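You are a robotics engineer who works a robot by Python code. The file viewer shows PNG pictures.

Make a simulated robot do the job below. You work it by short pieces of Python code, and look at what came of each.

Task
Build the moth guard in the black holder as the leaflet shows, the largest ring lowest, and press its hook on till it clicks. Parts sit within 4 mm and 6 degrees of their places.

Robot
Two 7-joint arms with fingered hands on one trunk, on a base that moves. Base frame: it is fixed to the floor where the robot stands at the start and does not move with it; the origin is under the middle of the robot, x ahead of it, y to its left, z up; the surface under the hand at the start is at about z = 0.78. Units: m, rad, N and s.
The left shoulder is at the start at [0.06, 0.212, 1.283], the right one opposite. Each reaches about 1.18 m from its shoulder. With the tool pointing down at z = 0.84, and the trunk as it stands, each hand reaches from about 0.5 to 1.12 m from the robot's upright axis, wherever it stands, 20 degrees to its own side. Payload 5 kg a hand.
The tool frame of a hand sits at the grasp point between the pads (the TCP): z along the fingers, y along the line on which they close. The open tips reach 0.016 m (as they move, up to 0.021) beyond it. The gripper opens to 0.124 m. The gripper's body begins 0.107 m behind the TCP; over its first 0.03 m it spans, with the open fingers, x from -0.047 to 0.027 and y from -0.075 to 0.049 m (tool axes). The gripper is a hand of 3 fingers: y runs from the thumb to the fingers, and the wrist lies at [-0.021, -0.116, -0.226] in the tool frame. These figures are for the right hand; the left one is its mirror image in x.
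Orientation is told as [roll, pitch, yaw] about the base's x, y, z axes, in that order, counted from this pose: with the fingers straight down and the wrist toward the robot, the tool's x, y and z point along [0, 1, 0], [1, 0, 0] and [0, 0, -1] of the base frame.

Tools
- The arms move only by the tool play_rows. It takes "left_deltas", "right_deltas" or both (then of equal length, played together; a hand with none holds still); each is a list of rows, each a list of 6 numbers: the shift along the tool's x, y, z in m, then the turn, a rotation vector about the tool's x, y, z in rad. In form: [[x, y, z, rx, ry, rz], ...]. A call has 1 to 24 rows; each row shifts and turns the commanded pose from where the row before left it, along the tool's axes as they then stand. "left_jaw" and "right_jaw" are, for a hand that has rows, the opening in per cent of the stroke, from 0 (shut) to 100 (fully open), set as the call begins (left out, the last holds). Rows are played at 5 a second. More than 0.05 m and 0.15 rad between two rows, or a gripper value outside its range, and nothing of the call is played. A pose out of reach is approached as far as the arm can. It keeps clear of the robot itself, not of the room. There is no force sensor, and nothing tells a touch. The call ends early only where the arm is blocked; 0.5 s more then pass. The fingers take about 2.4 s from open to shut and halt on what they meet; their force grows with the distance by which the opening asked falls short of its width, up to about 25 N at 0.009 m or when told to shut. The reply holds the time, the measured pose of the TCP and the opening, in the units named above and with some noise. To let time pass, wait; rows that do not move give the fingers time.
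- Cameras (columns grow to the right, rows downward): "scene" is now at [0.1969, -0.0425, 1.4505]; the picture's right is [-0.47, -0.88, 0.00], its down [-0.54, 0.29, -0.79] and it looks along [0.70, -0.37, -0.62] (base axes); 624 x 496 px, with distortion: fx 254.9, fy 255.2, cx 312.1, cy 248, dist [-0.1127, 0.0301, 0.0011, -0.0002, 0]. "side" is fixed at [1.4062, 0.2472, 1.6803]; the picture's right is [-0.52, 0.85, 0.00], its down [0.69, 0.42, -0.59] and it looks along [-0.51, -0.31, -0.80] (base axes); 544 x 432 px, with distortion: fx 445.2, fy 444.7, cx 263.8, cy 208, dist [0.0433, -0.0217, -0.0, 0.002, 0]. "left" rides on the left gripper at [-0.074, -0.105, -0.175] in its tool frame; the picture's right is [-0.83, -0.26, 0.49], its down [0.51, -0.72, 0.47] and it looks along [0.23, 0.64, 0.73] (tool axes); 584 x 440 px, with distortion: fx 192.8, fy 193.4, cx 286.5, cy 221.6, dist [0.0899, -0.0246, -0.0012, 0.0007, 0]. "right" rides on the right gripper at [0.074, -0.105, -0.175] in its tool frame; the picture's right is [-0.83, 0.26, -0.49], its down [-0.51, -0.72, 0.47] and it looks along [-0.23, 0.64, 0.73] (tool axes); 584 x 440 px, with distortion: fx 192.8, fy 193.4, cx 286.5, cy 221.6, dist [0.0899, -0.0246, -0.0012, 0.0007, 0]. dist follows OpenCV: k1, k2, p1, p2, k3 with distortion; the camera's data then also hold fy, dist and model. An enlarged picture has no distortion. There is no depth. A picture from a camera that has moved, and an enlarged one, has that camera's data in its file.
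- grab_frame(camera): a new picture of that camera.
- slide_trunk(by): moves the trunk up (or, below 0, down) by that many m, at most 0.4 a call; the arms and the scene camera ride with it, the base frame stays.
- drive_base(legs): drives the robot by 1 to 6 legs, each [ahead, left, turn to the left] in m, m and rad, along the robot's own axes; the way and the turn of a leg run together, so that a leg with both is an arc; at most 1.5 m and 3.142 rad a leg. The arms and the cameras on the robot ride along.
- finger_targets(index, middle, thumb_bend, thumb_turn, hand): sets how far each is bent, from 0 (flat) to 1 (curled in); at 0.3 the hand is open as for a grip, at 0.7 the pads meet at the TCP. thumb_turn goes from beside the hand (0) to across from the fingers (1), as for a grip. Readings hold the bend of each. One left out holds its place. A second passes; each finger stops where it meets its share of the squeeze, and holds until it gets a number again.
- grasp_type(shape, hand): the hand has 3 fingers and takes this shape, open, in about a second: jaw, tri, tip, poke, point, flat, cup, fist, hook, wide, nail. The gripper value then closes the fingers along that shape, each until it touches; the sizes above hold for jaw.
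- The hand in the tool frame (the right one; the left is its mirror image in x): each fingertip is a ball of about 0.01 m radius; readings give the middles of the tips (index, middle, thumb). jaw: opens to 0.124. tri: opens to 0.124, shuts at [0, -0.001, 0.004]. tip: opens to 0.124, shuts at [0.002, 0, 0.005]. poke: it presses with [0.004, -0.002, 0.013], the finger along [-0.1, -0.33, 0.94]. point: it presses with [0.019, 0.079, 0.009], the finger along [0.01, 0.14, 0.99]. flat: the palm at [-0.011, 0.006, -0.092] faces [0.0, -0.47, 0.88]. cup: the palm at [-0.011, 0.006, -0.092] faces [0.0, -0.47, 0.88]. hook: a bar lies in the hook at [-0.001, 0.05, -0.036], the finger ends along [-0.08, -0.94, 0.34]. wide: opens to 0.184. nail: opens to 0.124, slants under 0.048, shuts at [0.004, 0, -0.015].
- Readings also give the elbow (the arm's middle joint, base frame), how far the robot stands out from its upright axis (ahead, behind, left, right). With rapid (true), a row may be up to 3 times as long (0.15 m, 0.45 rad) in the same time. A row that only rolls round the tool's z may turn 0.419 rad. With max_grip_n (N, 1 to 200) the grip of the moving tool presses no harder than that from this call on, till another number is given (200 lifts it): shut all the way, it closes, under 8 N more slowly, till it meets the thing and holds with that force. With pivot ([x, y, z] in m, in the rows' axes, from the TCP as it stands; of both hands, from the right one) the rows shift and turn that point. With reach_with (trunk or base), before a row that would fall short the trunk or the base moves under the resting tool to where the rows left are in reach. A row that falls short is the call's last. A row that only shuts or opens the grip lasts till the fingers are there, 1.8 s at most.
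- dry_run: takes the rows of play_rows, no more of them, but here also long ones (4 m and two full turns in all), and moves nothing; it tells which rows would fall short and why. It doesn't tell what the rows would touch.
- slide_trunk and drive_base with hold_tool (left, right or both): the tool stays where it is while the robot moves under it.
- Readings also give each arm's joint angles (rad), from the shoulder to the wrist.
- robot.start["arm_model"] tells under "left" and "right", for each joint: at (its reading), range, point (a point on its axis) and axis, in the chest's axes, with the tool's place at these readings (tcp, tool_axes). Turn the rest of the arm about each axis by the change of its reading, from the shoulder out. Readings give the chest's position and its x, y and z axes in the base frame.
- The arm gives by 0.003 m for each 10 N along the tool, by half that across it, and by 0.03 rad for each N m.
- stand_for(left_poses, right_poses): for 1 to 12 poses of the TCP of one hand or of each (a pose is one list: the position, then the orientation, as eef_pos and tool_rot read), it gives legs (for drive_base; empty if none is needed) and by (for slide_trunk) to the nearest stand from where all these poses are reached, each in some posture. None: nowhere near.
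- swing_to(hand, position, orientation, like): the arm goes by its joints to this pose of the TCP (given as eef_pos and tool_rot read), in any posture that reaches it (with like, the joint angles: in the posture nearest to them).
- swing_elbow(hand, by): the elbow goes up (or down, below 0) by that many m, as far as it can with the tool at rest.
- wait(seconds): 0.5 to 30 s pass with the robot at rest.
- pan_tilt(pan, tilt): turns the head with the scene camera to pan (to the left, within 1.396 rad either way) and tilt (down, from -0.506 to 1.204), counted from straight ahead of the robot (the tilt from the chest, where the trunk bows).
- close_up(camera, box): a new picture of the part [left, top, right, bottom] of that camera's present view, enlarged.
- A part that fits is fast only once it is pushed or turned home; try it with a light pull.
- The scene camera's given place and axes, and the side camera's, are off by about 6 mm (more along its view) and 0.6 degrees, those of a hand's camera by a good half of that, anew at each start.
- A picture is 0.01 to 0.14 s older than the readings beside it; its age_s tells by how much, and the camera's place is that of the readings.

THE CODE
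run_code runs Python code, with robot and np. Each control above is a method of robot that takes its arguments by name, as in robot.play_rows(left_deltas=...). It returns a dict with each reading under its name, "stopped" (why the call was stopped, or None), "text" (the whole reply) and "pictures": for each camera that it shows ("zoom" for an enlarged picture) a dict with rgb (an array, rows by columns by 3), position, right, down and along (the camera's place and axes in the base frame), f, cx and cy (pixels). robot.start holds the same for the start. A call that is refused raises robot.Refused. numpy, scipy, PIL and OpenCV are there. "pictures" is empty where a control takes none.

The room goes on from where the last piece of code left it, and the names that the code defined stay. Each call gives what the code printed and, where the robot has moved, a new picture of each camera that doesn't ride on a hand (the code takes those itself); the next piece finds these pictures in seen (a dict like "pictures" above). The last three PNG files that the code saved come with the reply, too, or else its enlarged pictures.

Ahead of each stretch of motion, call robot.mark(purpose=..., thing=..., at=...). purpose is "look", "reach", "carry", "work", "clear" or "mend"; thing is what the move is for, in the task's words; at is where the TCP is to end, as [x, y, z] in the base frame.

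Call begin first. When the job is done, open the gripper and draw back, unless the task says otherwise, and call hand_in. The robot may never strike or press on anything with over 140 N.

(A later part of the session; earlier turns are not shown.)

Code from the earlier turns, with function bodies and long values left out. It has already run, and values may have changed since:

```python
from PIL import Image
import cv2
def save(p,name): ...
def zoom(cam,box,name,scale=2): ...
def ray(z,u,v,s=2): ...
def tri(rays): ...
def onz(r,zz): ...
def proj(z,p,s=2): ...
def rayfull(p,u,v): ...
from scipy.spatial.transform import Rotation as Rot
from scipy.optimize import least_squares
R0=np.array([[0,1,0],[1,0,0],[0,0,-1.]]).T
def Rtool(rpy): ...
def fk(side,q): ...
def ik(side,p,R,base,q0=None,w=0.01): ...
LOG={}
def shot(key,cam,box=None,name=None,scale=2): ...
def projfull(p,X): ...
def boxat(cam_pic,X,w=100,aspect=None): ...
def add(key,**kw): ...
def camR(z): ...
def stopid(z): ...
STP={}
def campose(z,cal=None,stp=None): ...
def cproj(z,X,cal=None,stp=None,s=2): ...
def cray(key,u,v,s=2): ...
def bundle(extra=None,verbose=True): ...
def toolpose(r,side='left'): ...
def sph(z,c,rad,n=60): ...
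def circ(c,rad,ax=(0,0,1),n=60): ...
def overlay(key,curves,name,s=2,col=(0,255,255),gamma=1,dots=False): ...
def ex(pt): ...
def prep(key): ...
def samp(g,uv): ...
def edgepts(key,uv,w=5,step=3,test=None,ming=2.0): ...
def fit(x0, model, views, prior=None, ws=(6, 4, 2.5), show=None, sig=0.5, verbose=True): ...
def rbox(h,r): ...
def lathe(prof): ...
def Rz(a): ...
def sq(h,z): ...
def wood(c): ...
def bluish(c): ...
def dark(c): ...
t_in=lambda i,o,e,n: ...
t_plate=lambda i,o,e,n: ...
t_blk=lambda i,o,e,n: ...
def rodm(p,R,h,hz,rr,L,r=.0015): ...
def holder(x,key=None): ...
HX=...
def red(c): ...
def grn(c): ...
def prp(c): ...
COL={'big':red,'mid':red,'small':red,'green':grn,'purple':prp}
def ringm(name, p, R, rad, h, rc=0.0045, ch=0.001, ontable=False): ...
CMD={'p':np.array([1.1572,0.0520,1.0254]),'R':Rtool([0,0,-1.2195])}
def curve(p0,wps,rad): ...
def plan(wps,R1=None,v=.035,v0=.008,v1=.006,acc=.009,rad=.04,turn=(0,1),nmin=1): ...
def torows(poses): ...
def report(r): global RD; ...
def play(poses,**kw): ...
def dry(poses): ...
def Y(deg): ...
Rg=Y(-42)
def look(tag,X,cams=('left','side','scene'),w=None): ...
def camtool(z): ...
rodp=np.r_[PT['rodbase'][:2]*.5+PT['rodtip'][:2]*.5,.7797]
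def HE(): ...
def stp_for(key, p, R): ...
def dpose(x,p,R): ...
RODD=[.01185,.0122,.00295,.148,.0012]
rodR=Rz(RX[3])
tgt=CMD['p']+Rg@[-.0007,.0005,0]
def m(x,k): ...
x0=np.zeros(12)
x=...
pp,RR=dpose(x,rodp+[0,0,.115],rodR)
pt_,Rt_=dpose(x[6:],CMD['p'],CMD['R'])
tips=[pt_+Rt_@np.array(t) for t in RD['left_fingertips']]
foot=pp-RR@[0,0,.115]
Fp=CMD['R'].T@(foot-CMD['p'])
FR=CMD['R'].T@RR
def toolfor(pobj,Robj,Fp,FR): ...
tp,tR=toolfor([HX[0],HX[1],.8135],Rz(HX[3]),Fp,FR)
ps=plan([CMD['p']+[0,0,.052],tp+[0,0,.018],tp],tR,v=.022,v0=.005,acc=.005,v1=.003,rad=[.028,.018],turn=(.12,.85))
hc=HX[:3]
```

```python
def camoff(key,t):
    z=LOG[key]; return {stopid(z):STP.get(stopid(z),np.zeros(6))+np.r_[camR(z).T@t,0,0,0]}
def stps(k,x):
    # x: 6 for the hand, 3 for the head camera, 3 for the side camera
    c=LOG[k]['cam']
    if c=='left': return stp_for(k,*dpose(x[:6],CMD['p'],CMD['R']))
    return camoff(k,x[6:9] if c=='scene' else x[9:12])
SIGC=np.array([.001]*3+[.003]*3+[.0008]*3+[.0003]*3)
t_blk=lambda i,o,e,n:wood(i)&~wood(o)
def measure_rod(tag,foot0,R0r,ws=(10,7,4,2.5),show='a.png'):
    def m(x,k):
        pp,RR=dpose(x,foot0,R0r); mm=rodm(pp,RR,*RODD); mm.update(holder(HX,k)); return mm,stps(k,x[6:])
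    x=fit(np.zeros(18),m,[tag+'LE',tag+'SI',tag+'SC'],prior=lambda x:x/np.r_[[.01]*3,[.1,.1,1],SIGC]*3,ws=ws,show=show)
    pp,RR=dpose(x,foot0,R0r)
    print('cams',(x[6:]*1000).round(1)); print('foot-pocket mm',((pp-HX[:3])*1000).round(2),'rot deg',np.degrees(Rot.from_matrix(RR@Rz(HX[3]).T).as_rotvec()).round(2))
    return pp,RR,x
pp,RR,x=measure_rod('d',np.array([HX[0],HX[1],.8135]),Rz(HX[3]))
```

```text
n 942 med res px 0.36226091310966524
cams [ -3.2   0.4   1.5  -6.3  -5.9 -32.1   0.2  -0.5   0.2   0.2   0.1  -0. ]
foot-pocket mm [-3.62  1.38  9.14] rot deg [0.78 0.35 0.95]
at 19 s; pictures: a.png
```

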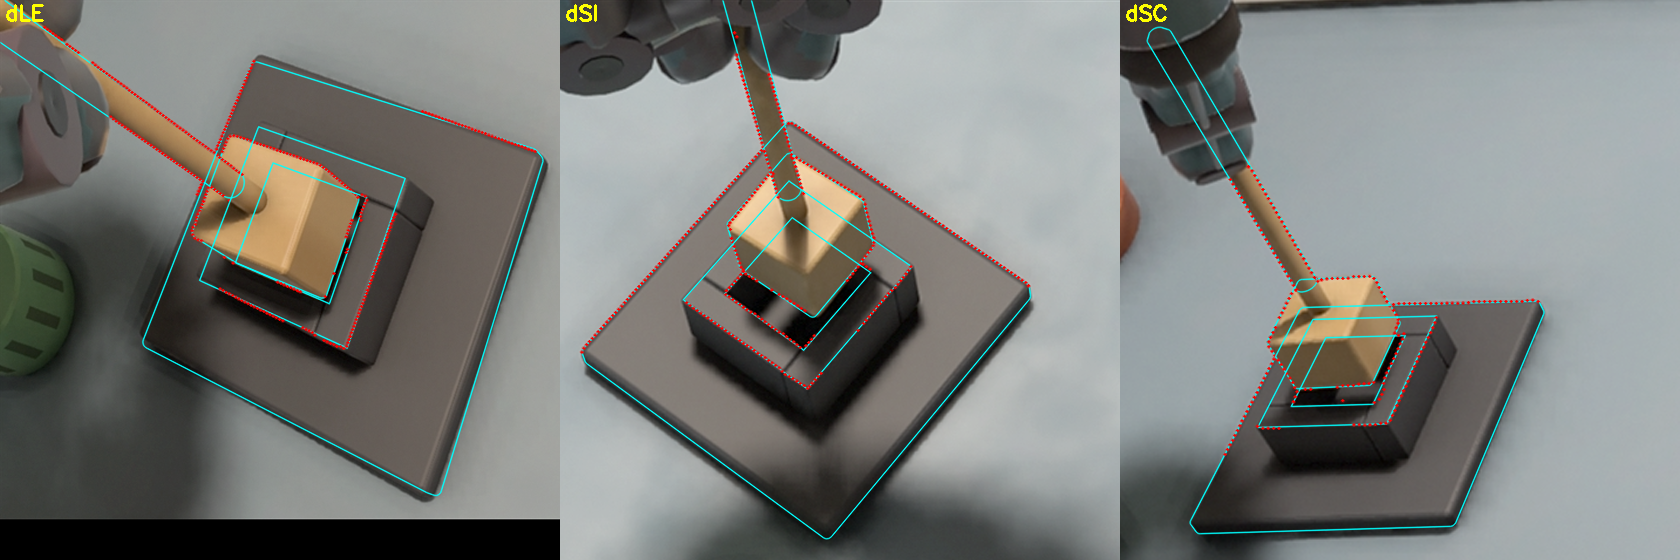

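```python
def fit(x0,model,views,prior=None,ws=(6,4,2.5),show=None,sig=.5,verbose=True,size=560):
    x=np.array(x0,float)
    def clouds(x,key):
        m=model(x,key); stp=None
        if isinstance(m,tuple): m,stp=m
        return {n:(cproj(LOG[key],c,stp=stp,s=1),t) for n,(c,t) in m.items()}
    for w in ws:
        E={k:{n:edgepts(k,uv,w,test=t) for n,(uv,t) in clouds(x,k).items()} for k in views}
        cs=max(w*.35,.6)/sig
        def fe(x):
            r=[]
            for k in views:
                for n,(uv,t) in clouds(x,k).items():
                    e,nn=E[k][n]
                    if len(e): r.append(((e*nn).sum(1)-(nn@uv.T).max(1))/sig)
            return np.concatenate(r)
        def f(x):
            r=fe(x); r=np.sign(r)*cs*np.sqrt(np.log1p((r/cs)**2))
            return np.r_[r,prior(x)] if prior else r
        s=least_squares(f,x,x_scale=1e-3,max_nfev=25); x=s.x
    if verbose: print('n',len(s.fun),'med res px',np.median(np.abs(fe(x)))*sig)
    if show:
        ims=[]
        for k in views:
            cl=clouds(x,k); allp=np.concatenate([v[0] for v in cl.values()]); H,W=LOG[k]['rgb'].shape[:2]
            lo=np.clip(allp.min(0)-15,0,[W-40,H-40]); hi=np.clip(allp.max(0)+15,40,[W,H]); sc_=min(5,size/max(hi-lo))
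            M=np.array([[sc_,0,-lo[0]*sc_],[0,sc_,-lo[1]*sc_]])
            im=cv2.warpAffine((255*(np.array(LOG[k]['rgb'])/255.)**.75).astype(np.uint8),M,(size,size),flags=cv2.INTER_CUBIC)
            for n,(uv,t) in cl.items():
                h=cv2.convexHull(uv.astype(np.float32))[:,0]
                cv2.polylines(im,[np.round((h-lo)*sc_*16).astype(np.int32)],True,(0,255,255),1,cv2.LINE_AA,4)
                for q in E[k][n][0]: cv2.circle(im,tuple(np.round((q-lo)*sc_*16).astype(int).tolist()),16,(255,0,0),-1,cv2.LINE_AA,4)
            cv2.putText(im,k,(5,20),0,.7,(255,255,0),2); ims.append(im)
        nc=min(3,len(ims))
        while len(ims)%nc: ims.append(np.zeros_like(ims[0]))
        Image.fromarray(np.vstack([np.hstack(ims[i:i+nc]) for i in range(0,len(ims),nc)])).save(show)
    return x
W4=np.array([[-1,-1,0],[-1,1,0],[1,1,0],[1,-1,0]])*.0198@Rz(HX[3]).T+HX[:3]
uvs=np.array([(696,307),(594,596),(337,472),(447,208)],float)
s=least_squares(lambda x:np.r_[(cproj(LOG['dLE'],W4,stp=stp_for('dLE',*dpose(x,CMD['p'],CMD['R'])))-uvs).ravel()/2,x/SIGC[:6]],np.zeros(6),x_scale=1e-3); print(s.x*1000,s.fun[:8])
def holder2(x,k):
    m=holder(x,k)
    if LOG[k]['cam']=='left':
        m['in']=(m['in'][0],lambda i,o,e,n:dark(o)&dark(i)&(o.mean(1)-i.mean(1)>12))
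    return m
def measure_rod(tag,foot0,R0r,c0=None,ws=(4,3,2.5),show='a.png',cams=('LE','SI','SC')):
    def m(x,k):
        pp,RR=dpose(x,foot0,R0r); mm=rodm(pp,RR,*RODD); mm.update(holder2(HX,k)); return mm,stps(k,x[6:])
    x0=np.zeros(18)
    if c0 is not None: x0[6:6+len(c0)]=c0
    x=fit(x0,m,[tag+c for c in cams],prior=lambda x:x/np.r_[[.01]*3,[.1,.1,1],SIGC]*3,ws=ws,show=show)
    pp,RR=dpose(x,foot0,R0r)
    print('cams',(x[6:]*1000).round(1)); print('foot-pocket mm',((pp-HX[:3])*1000).round(2),'rot deg',np.degrees(Rot.from_matrix(RR@Rz(HX[3]).T).as_rotvec()).round(2))
    return pp,RR,x
pp1,RR1,x=measure_rod('d',pp,RR,cams=('SI','SC'),ws=(5,4,2.5),show='b.png')
pp,RR,x=measure_rod('d',pp1,RR1,s.x,ws=(6,4,2.5))
```

```text
[-1.0832 -0.3245 -0.6402  0.1257  1.6221 -1.7597] [ 1.2098 -0.2214 -1.6615  0.2652  0.9747 -0.4728 -0.0711  0.4687]
n 605 med res px 0.2609661864394468
cams [-0.  -0.  -0.   0.  -0.  -0.   0.2 -0.3  0.3  0.1  0.1 -0.1]
foot-pocket mm [-3.62  1.72  9.37] rot deg [0.97 0.49 0.85]
n 1034 med res px 0.3548234522586231
cams [-1.4 -0.2 -1.3 -3.2 -1.  -1.7  0.  -0.5  0.3  0.2  0.1 -0.1]
foot-pocket mm [-3.78  1.42  9.05] rot deg [0.97 0.52 0.82]
at 19 s; pictures: b.png, a.png
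```

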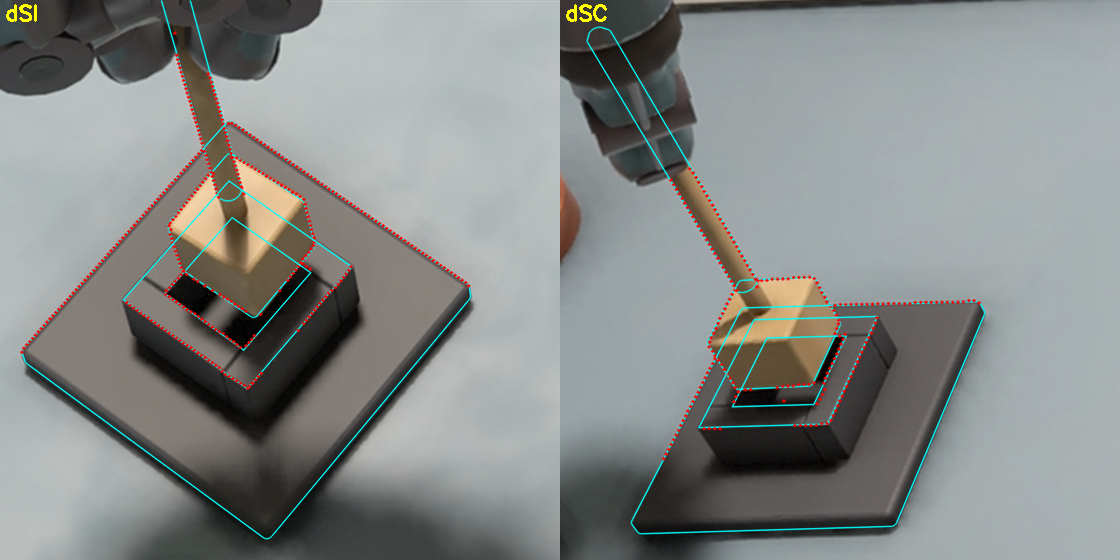

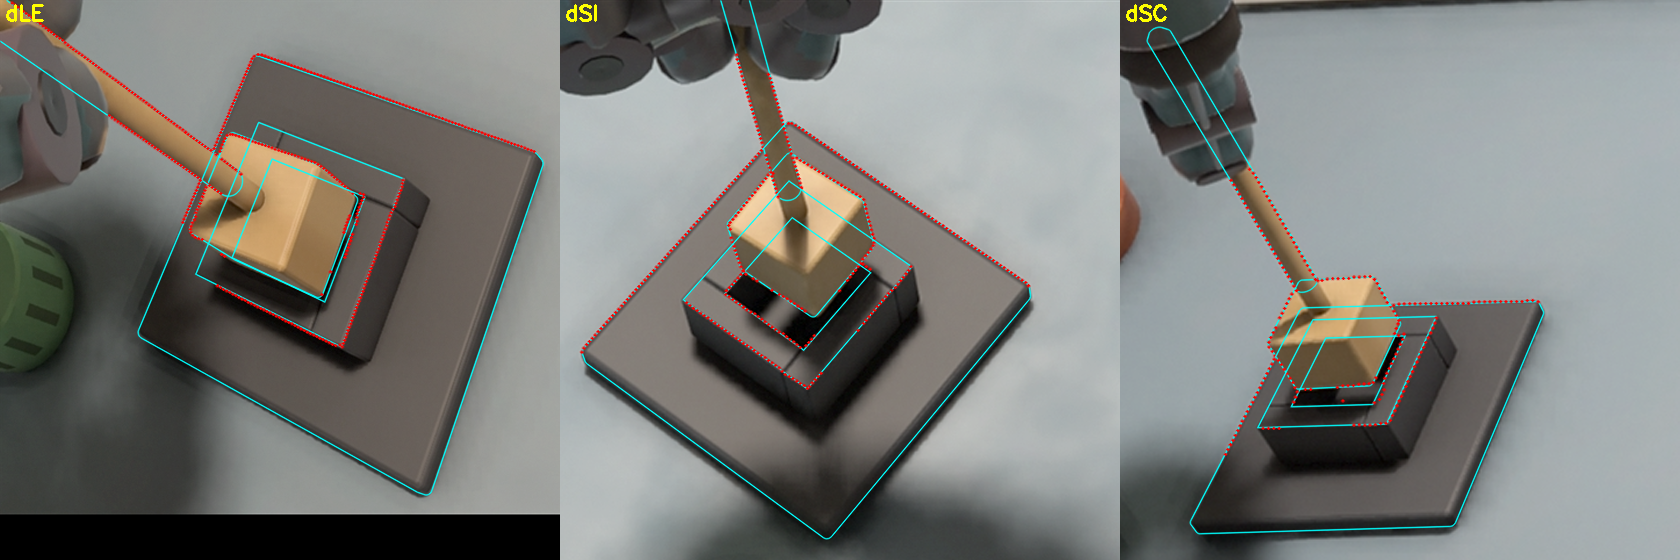

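```python
Fp=CMD['R'].T@(pp-CMD['p']); FR=CMD['R'].T@RR
tp,tR=toolfor([HX[0],HX[1],HX[2]+.002],Rz(HX[3]),Fp,FR)
play(plan([tp+[0,0,.002],tp],tR,v=.004,v0=.003,v1=.002,acc=.002,rad=.002,turn=(0,.7)))
HB=[hc+[.03,.03,-.02],hc+[-.03,-.03,-.02],hc+[.03,-.03,-.02],hc+[-.03,.03,-.02],hc+[0,0,.06]]
look('e',HB)
c0=x[6:].copy()
pp1,RR1,x=measure_rod('e',np.array([HX[0],HX[1],HX[2]+.002]),Rz(HX[3]),c0,cams=('SI','SC'),ws=(7,5,4,2.5),show=None)
pp,RR,x=measure_rod('e',pp1,RR1,c0,ws=(8,6,4,2.5))
overlay('eLE',[],'b.png',gamma=.65);
```

```text
t 19.7 stopped None ["left joints allow a turn about the tool's z of: [4.189, -0.524]"]
 cmd [ 1.1182 -0.082   0.9273] [  0.36  -3.64 -49.15]  read-cmd mm [-1.6  1.6 -0.6] deg [0.25 0.01 0.4 ]
 width 0.0 tips [[-0.0038, 0.0106, 0.0053], [0.013, -0.0028, -0.071], [-0.0009, -0.0096, 0.003]] bend [0.67, 1.0, 0.7, 1.0] 
 q [1.077, 0.438, -0.635, 1.827, 0.162, -1.712, 0.944] elbow [1.1919, 0.3998, 0.9553] chest [0.7133, 0.5616, 1.2921] relbow [0.4681, 0.1602, 0.9262]
n 581 med res px 0.2500816692331682
cams [ 0.  -0.  -0.   0.  -0.  -0.   0.3 -0.3  0.2  0.1  0.1 -0.1]
foot-pocket mm [0.98 0.92 1.6 ] rot deg [ 0.06 -0.01 -0.88]
n 1033 med res px 0.2518405962395889
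cams [-0.9  0.7 -0.6 -1.2  0.4 -0.2  0.3 -0.3  0.2  0.1  0.1 -0.1]
foot-pocket mm [0.92 0.87 1.48] rot deg [ 0.07 -0.01  0.81]
at 20 s; pictures: scene, side, a.png, b.png
```

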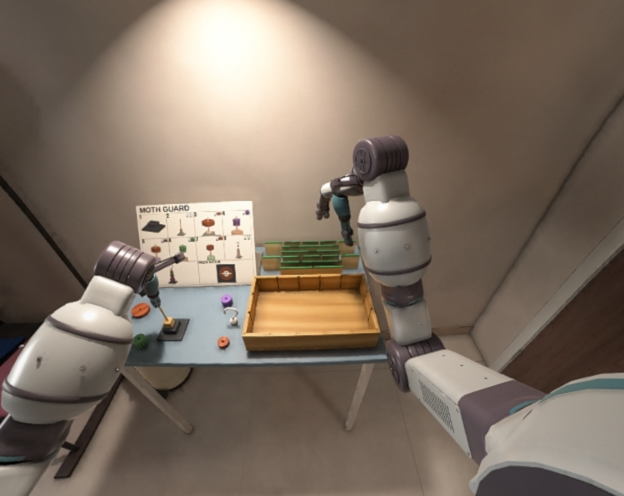

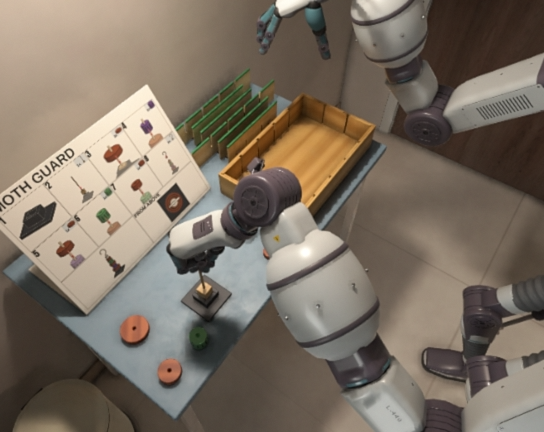

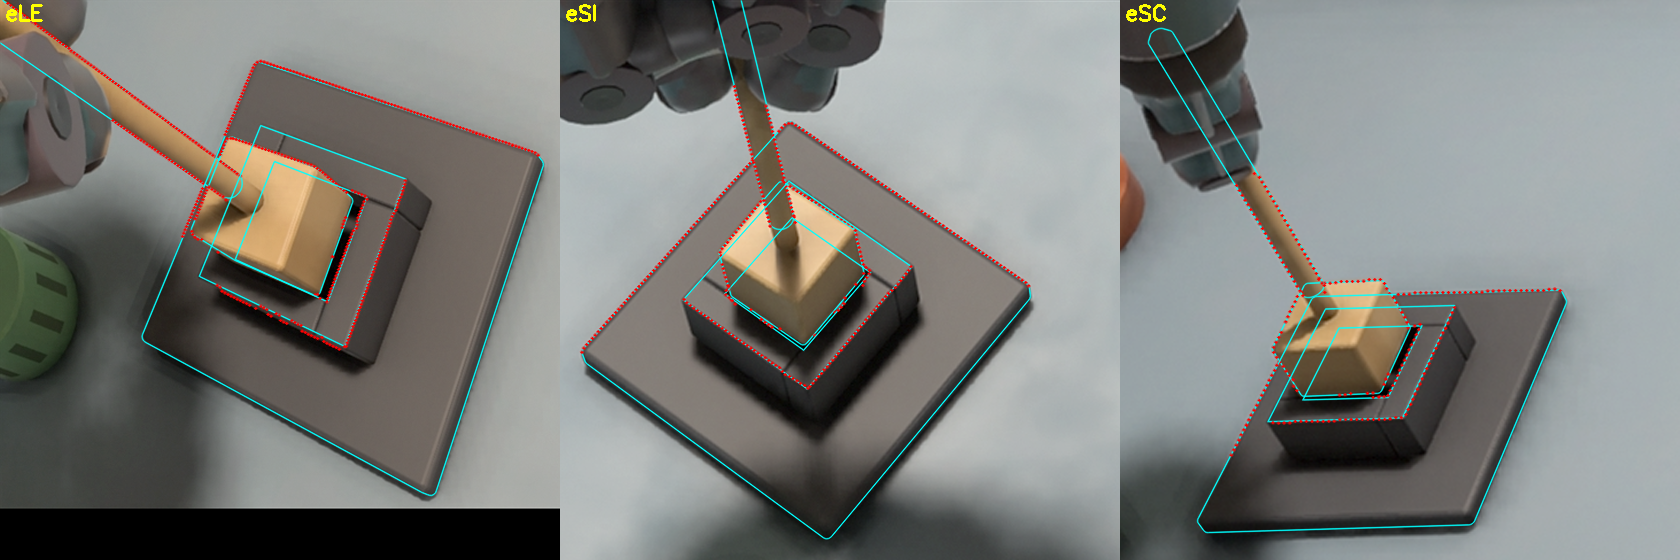

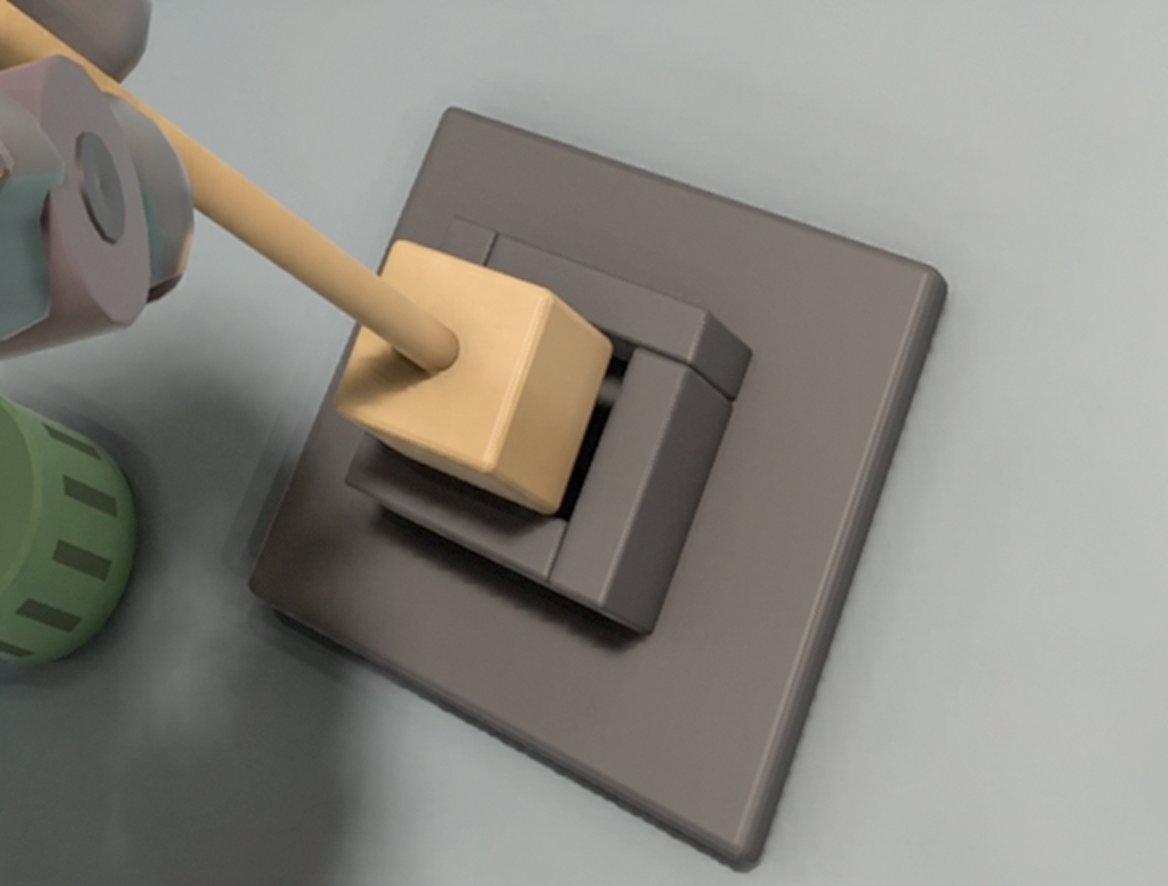

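```python
p1=CMD['p']+[-.0009,-.0009,0]; R1=CMD['R'].copy()
play([(p1+[0,0,d],R1) for d in(0,-.0005,-.002,-.004,-.0065)])
look('f',HB)
c0=x[6:].copy()
pp1,RR1,x=measure_rod('f',np.array([HX[0],HX[1],HX[2]-.005]),Rz(HX[3]),c0,ws=(7,5,4,2.5))
overlay('fLE',[],'b.png',gamma=.65);
```

```text
t 21.0 stopped None ["left joints allow a turn about the tool's z of: [4.189, -0.524]"]
 cmd [ 1.1173 -0.0829  0.9208] [  0.36  -3.64 -49.15]  read-cmd mm [ 0.7  0.1 -0.7] deg [0.25 0.01 0.4 ]
 width 0.0 tips [[-0.0038, 0.0106, 0.0053], [0.013, -0.0028, -0.071], [-0.0009, -0.0096, 0.003]] bend [0.67, 1.0, 0.7, 1.0] 
 q [1.07, 0.436, -0.637, 1.819, 0.157, -1.698, 0.946] elbow [1.1938, 0.4038, 0.9534] chest [0.7133, 0.5616, 1.2921] relbow [0.4691, 0.1608, 0.9225]
n 955 med res px 0.25156198597991875
cams [-0.6  0.1 -1.   0.6  0.5  1.1  0.3 -0.5  0.2  0.1  0.1 -0.1]
foot-pocket mm [ 0.15 -0.13 -5.84] rot deg [ 0.25 -0.04  0.62]
at 21 s; pictures: scene, side, a.png, b.png
```

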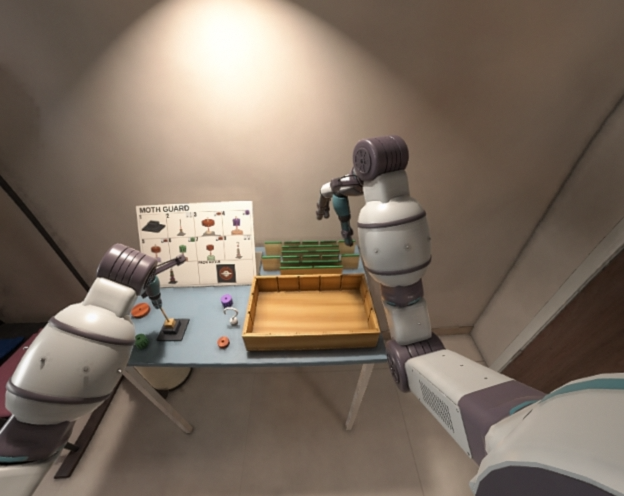

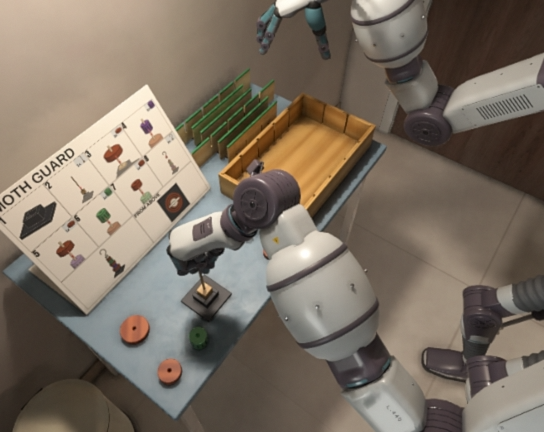

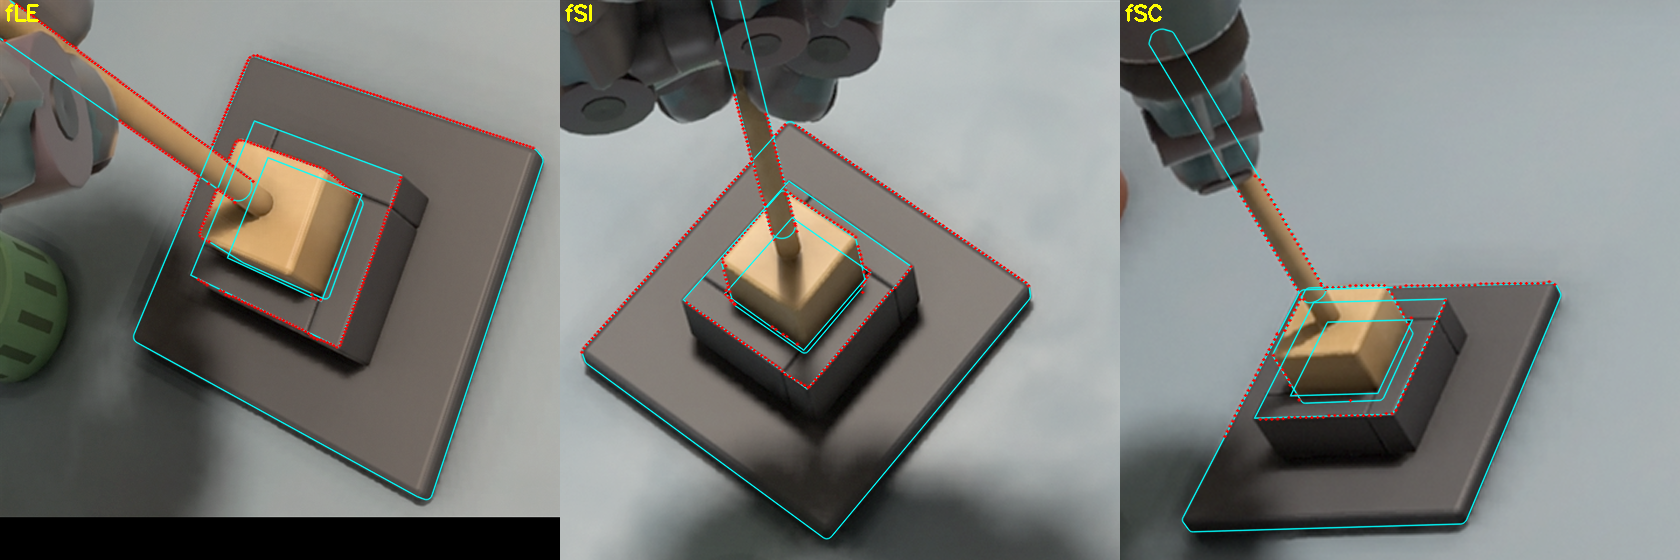

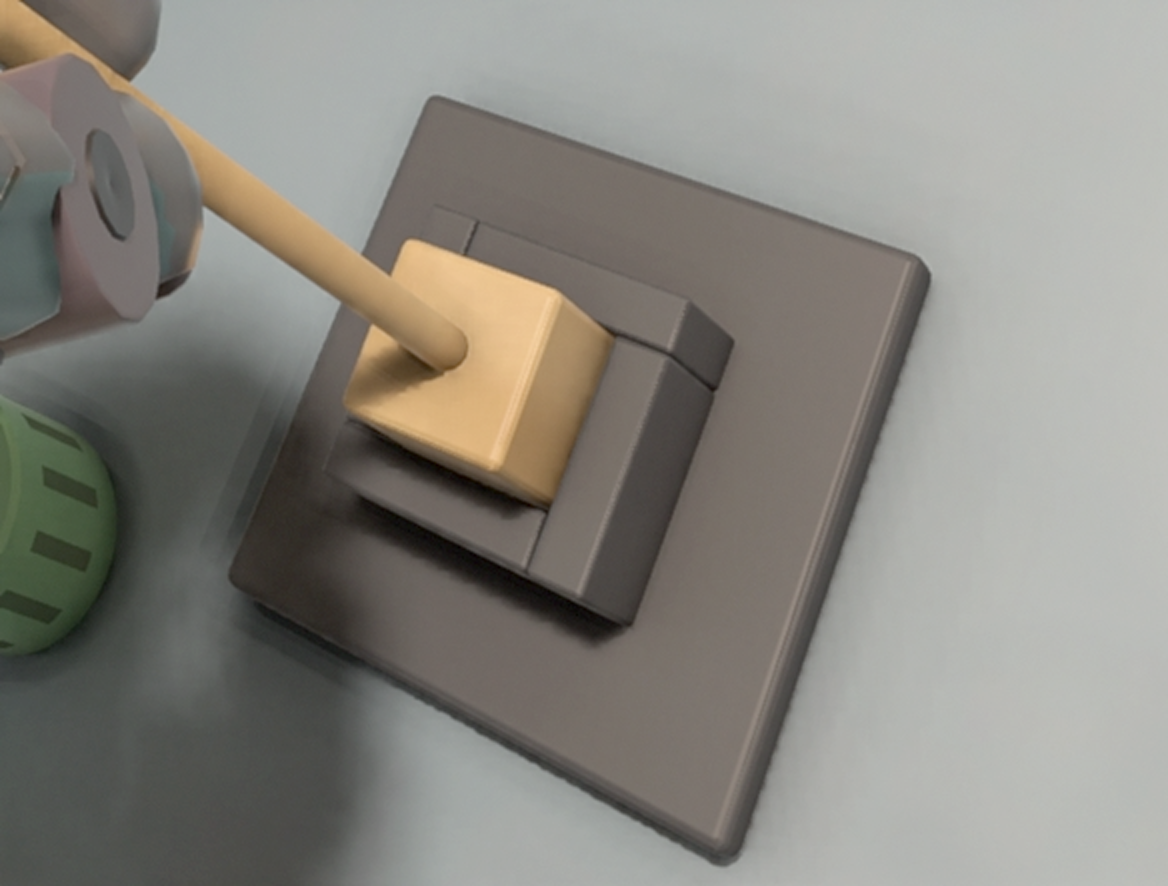

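```python
play(plan([CMD['p']+[0,0,-.015]],v=.005,v0=.003,v1=.002,acc=.002))
look('g',HB)
c0=x[6:].copy()
pp1,RR1,x=measure_rod('g',np.array([HX[0],HX[1],HX[2]-.02]),Rz(HX[3]),c0,ws=(7,5,4,2.5))
```

```text
t 22.4 stopped None ["left joints allow a turn about the tool's z of: [4.014, -1.396]"]
 cmd [ 1.1173 -0.0829  0.9058] [  0.36  -3.64 -49.15]  read-cmd mm [-0.6  0.8  1.2] deg [0.25 0.01 0.4 ]
 width 0.0 tips [[-0.0024, 0.0097, 0.0058], [0.013, -0.0028, -0.071], [-0.0008, -0.0094, 0.0041]] bend [0.67, 1.0, 0.7, 1.0] 
 q [1.054, 0.436, -0.641, 1.81, 0.147, -1.676, 0.951] elbow [1.1918, 0.41, 0.951] chest [0.713, 0.5621, 1.2921] relbow [0.4679, 0.1619, 0.9251]
n 934 med res px 0.24837367740242833
cams [-0.6  0.1 -0.7 -0.8 -1.5 -1.1  0.3 -0.4  0.1  0.1  0.  -0.1]
foot-pocket mm [  0.06  -0.25 -19.93] rot deg [ 0.01 -0.02  0.28]
at 22 s; pictures: scene, side, a.png
```

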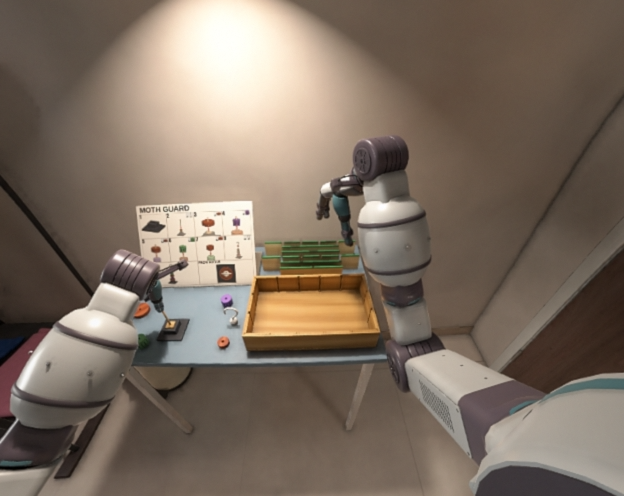

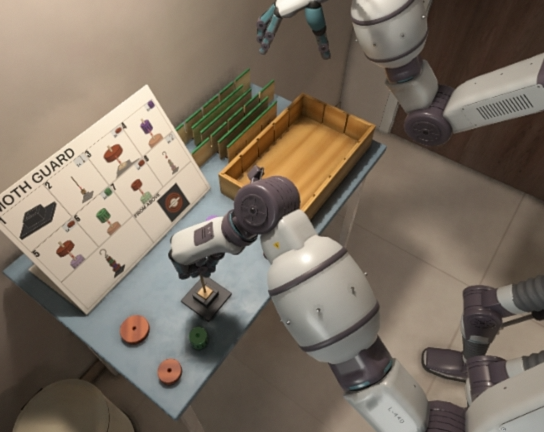

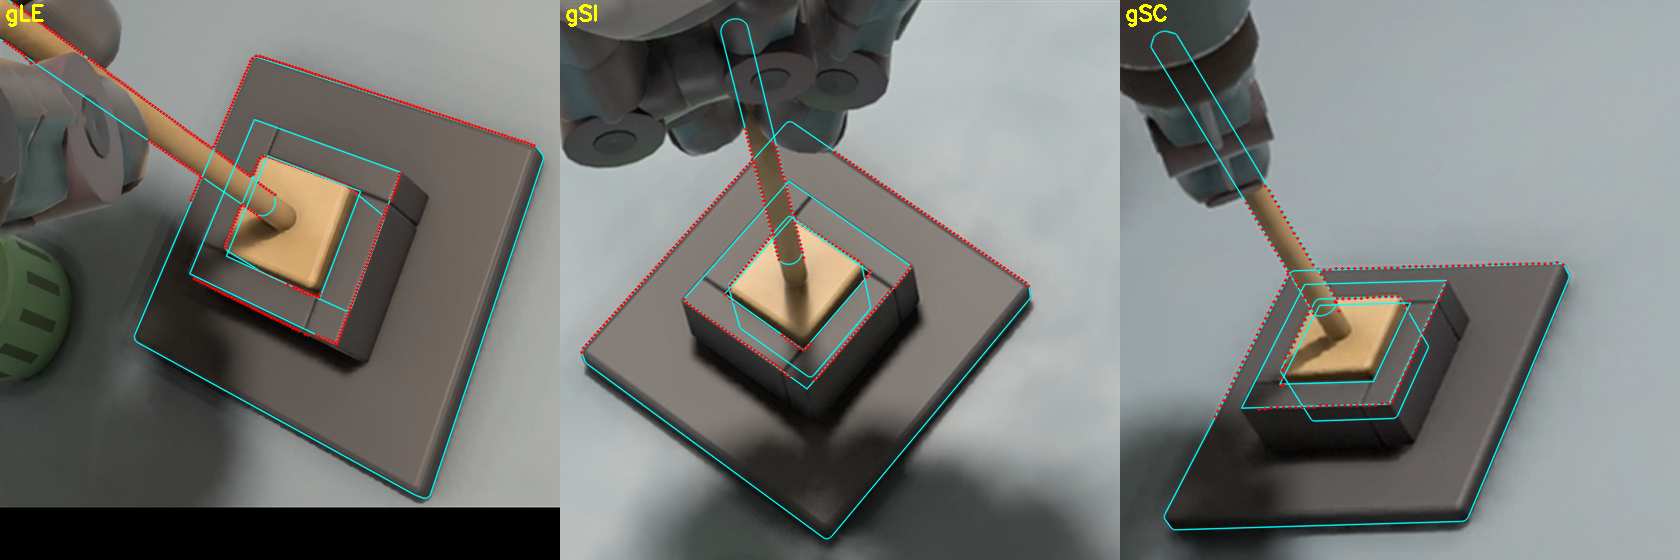

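```python
ROD={'foot':pp1.copy(),'R':RR1.copy()}
CMD['p']=CMD['p']+[-.0005,.0002,0]
Rg=Y(-45); big=np.array([1.2505,-.1675,.7953])
robot.mark(purpose='clear',thing='rod',at=[float(CMD['p'][0]),float(CMD['p'][1]),.965])
play([(CMD['p'].copy(),CMD['R'].copy())]*2,left_jaw=24)
tgt=np.r_[big[:2],.838]-Rg@[.003,0,0]
ps=plan([np.r_[CMD['p'][:2],.985],np.r_[tgt[:2],.965],tgt],Rg,v=.032,rad=[.035,.07],turn=(.15,.8)); dry(ps)
robot.mark(purpose='reach',thing='largest ring',at=[float(tgt[0]),float(tgt[1]),.797])
play(ps,left_jaw=60)
report(robot.grasp_type(shape='jaw',hand='left'))
```

```text
t 24.2 stopped None ["left joints allow a turn about the tool's z of: [4.014, -1.396]"]
 cmd [ 1.1168 -0.0827  0.9058] [  0.36  -3.64 -49.15]  read-cmd mm [-0.1  0.6 -0.7] deg [0.25 0.01 0.4 ]
 width 0.031 tips [[-0.0017, 0.0248, 0.0048], [0.0123, -0.0039, -0.0577], [0.0006, -0.0265, 0.0027]] bend [0.59, 0.94, 0.6, 1.0] 
 q [1.052, 0.436, -0.641, 1.808, 0.145, -1.676, 0.951] elbow [1.1918, 0.41, 0.951] chest [0.7133, 0.5616, 1.2921] relbow [0.4679, 0.1619, 0.9251]
14 rows; every row is in reach
left fingertips at the last pose, as now bent (base frame): [[1.265, -0.188, 0.832], [1.255, -0.156, 0.895], [1.23, -0.15, 0.834]]
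t 27.5 stopped None ["left joints allow a turn about the tool's z of: [1.92, -1.571]"]
 cmd [ 1.2484 -0.1696  0.838 ] [  0.   0. -45.]  read-cmd mm [-0.2  0.8 -1.2] deg [0.24 0.16 0.19]
 width 0.0732 tips [[-0.0002, 0.0459, 0.0057], [0.0131, -0.0033, -0.0576], [-0.0003, -0.0482, 0.0032]] bend [0.45, 0.93, 0.47, 1.0] 
 q [1.171, 0.398, -0.588, 1.316, 0.209, -1.384, 0.843] elbow [1.1904, 0.3643, 0.982] chest [0.7132, 0.5617, 1.2923] relbow [0.4679, 0.1619, 0.9251]
t 28.4 stopped None []
 cmd [ 1.2484 -0.1696  0.838 ] [  0.   0. -45.]  read-cmd mm [ 0.   0.9 -1.4] deg [0.24 0.16 0.19]
 width 0.1164 tips [[-0.0072, 0.0695, 0.0038], [0.016, 0.0682, 0.0056], [-0.0002, -0.0719, 0.0014]] bend [0.31, 0.33, 0.33, 0.97] 
 q [1.171, 0.398, -0.588, 1.316, 0.209, -1.384, 0.843] elbow [1.1904, 0.3643, 0.982] chest [0.7133, 0.5617, 1.2922] relbow [0.4679, 0.1619, 0.9251]
at 29 s; pictures: scene, side
```

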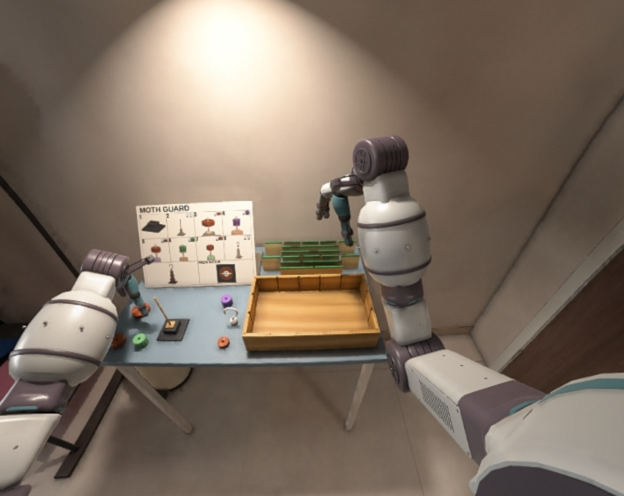

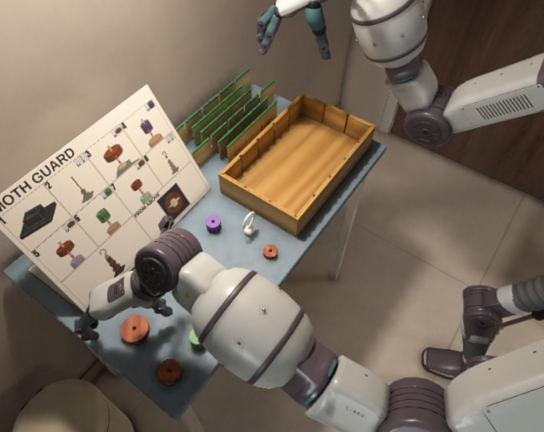

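```python
look('h',[big+[.04,.04,0],big-[.04,.04,0],big+[.04,-.04,0],big+[-.04,.04,0]],cams=('left','side'))
tip0=ROD['foot']+[0,0,.148]
look('hr',[tip0,hc+[.04,.04,-.02],hc-[.04,.04,.02],hc+[.04,-.04,-.02],hc+[-.04,.04,-.02]],cams=('scene',))
Image.fromarray(LOG['hLEf']['rgb']).resize((1168,880),Image.LANCZOS).save('b.png')
RDIM={'big':(.0292,.0158),'mid':(.0232,.0158),'small':(.017,.0158),'green':(.018,.03),'purple':(.018,.03)}
def ringm(name,p,R,ontable=False,ch=.001,hole=True):
    col=COL[name]; rad,h=RDIM[name]
    m={'sil':(lathe([(rad-ch,0),(rad,-ch),(rad,-h+ch),(rad-ch,-h)])@R.T+p,lambda i,o,e,n:col(i)&~col(o)&((o.mean(1)>70)|(not ontable)))}
    if hole: m['hole']=(lathe([(.0046,0)])@R.T+p,lambda i,o,e,n:col(o)&(o.mean(1)>i.mean(1)+6))
    return m
def m(x,k): return ringm('big',big,np.eye(3),True,hole=False),stps(k,x)
x=fit(np.zeros(12),m,['hLE','hSI'],prior=lambda x:x/SIGC*3,ws=(10,7,4,2.5),show='a.png'); print((x*1000).round(1))
pt_,Rt_=dpose(x,CMD['p'],CMD['R']); print('ring in tool',Rt_.T@(big-pt_))
def m(x,k):
    pp,RR=dpose(x,ROD['foot'],ROD['R']); mm=rodm(pp,RR,*RODD); mm.update(holder2(HX,k)); return mm,stps(k,x[6:])
x=fit(np.zeros(18),m,['hrSC'],prior=lambda x:x/np.r_[[.0003]*3,[.01,.01,.02],SIGC]*3,ws=(4,2.5),show='c.png'); print((x*1000).round(1))
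```

```text
n 248 med res px 0.15468627277633118
[-0.5  0.4 -0.   0.7  0.2  0.1  0.   0.   0.  -0.3  0.1  0. ]
ring in tool [0.003  0.0007 0.0427]
n 288 med res px 0.20245225203373707
[ 0.2  0.2 -0.   0.2 -0.1  1.5 -0.  -0.   0.   0.  -0.   0.   0.3 -0.4  0.2  0.   0.   0. ]
at 29 s; pictures: b.png, a.png, c.png
```

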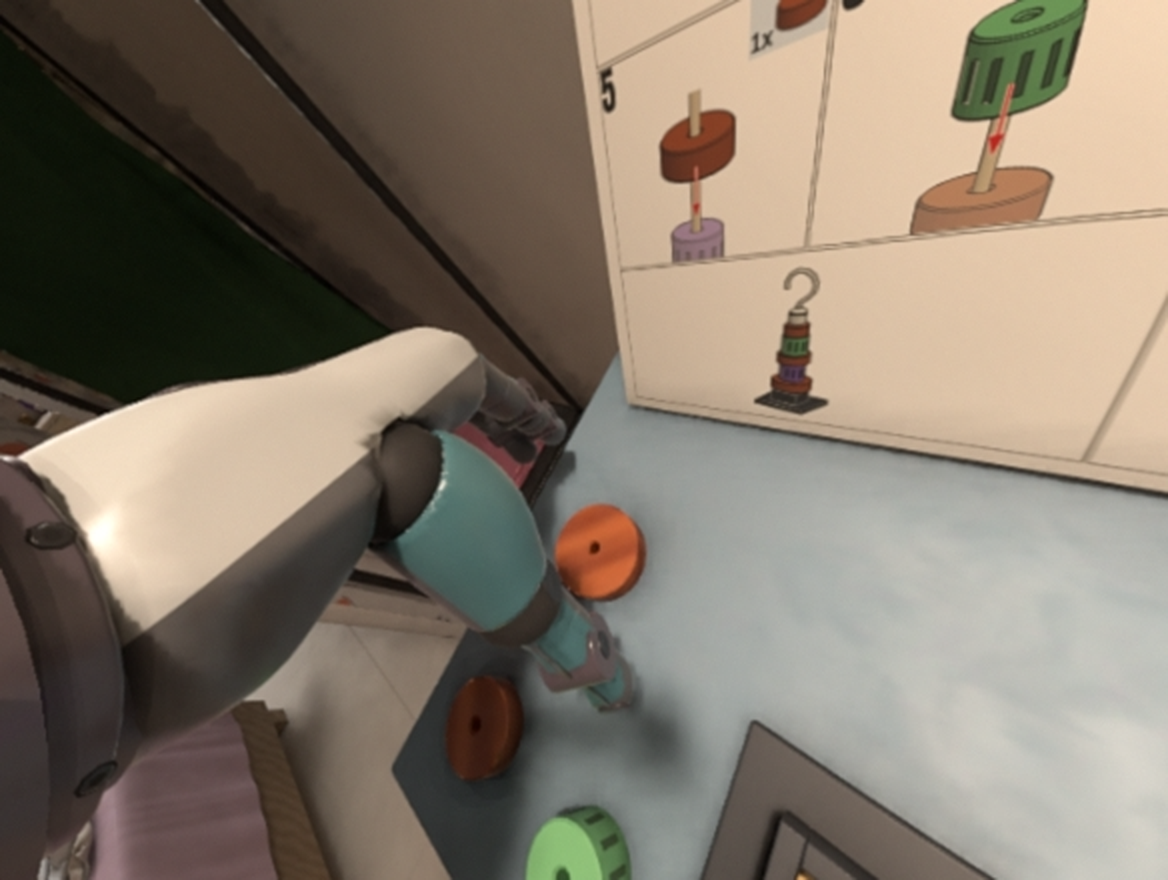

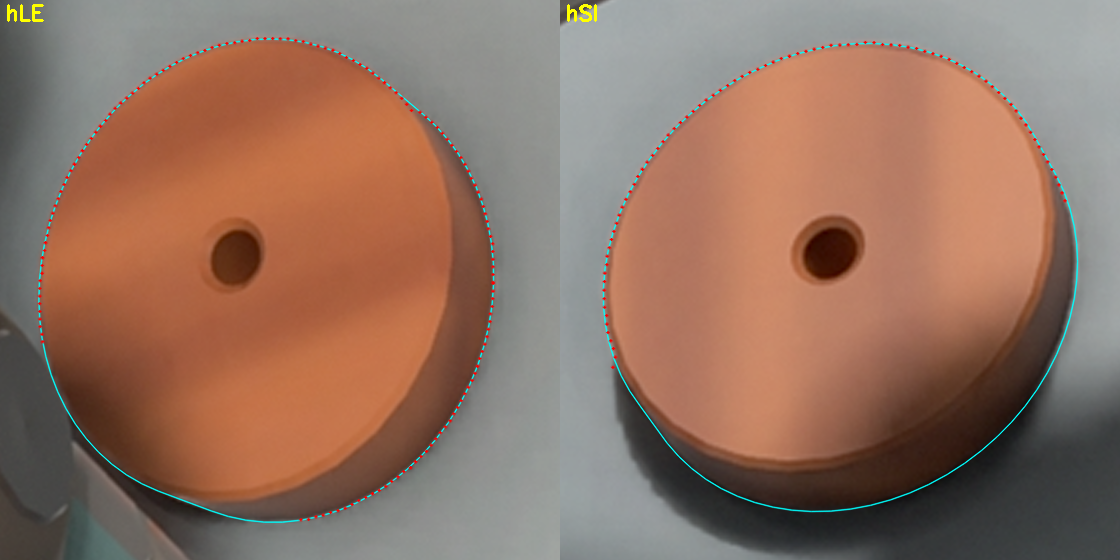

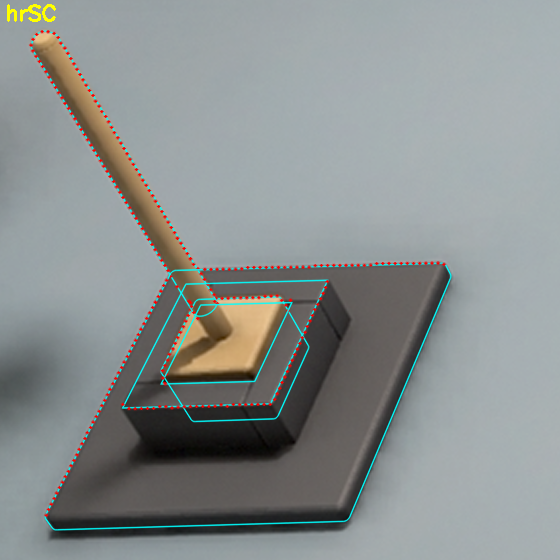

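```python
ROD['xy']=np.array([1.1143,-.0850]); ROD['top']=.9349; ROD['base']=.8112
CMD['p']=pt_.copy()
tgt=np.r_[big[:2],.8025]-Rg@[.0035,.0005,0]
play(plan([tgt],v=.014,v0=.006,acc=.005,v1=.004),left_jaw=56)
p,R=CMD['p'],CMD['R']; tips=[p+R@np.array(t) for t in RD['left_fingertips']]
look('i',[big+[.04,.04,0],big-[.04,.04,0],big+[.04,-.04,0],big+[-.04,.04,0]],cams=('left','side'))
def m(x,k): return ringm('big',big,np.eye(3),True,hole=False),stps(k,x)
x=fit(np.zeros(12),m,['iLE','iSI'],prior=lambda x:x/SIGC*3,ws=(10,7,4,2.5)); print((x*1000).round(1))
pt_,Rt_=dpose(x,CMD['p'],CMD['R']); print('ring in tool',Rt_.T@(big-pt_))
for k,n in(('iLE','a.png'),('iSI','b.png')): overlay(k,[sph(LOG[k],t,.01) for t in tips],n,gamma=.7,dots=True)
```

```text
t 30.0 stopped None ["left joints allow a turn about the tool's z of: [1.92, -1.571]"]
 cmd [ 1.2477 -0.1696  0.8025] [  0.   0. -45.]  read-cmd mm [0.1 1.7 0.4] deg [0.24 0.16 0.19]
 width 0.0729 tips [[-0.0086, 0.046, 0.0051], [0.0157, 0.0467, 0.0042], [0.0007, -0.046, 0.0039]] bend [0.46, 0.46, 0.47, 0.99] 
 q [1.147, 0.384, -0.593, 1.274, 0.188, -1.328, 0.853] elbow [1.1841, 0.3684, 0.972] chest [0.7132, 0.5617, 1.2922] relbow [0.4679, 0.1619, 0.9251]
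n 172 med res px 0.15788629330699777
[-0.2 -0.3  0.5 -0.2 -0.1 -0.   0.   0.   0.  -0.3  0.1  0. ]
ring in tool [0.0038 0.0004 0.0077]
at 30 s; pictures: scene, side, a.png, b.png
```

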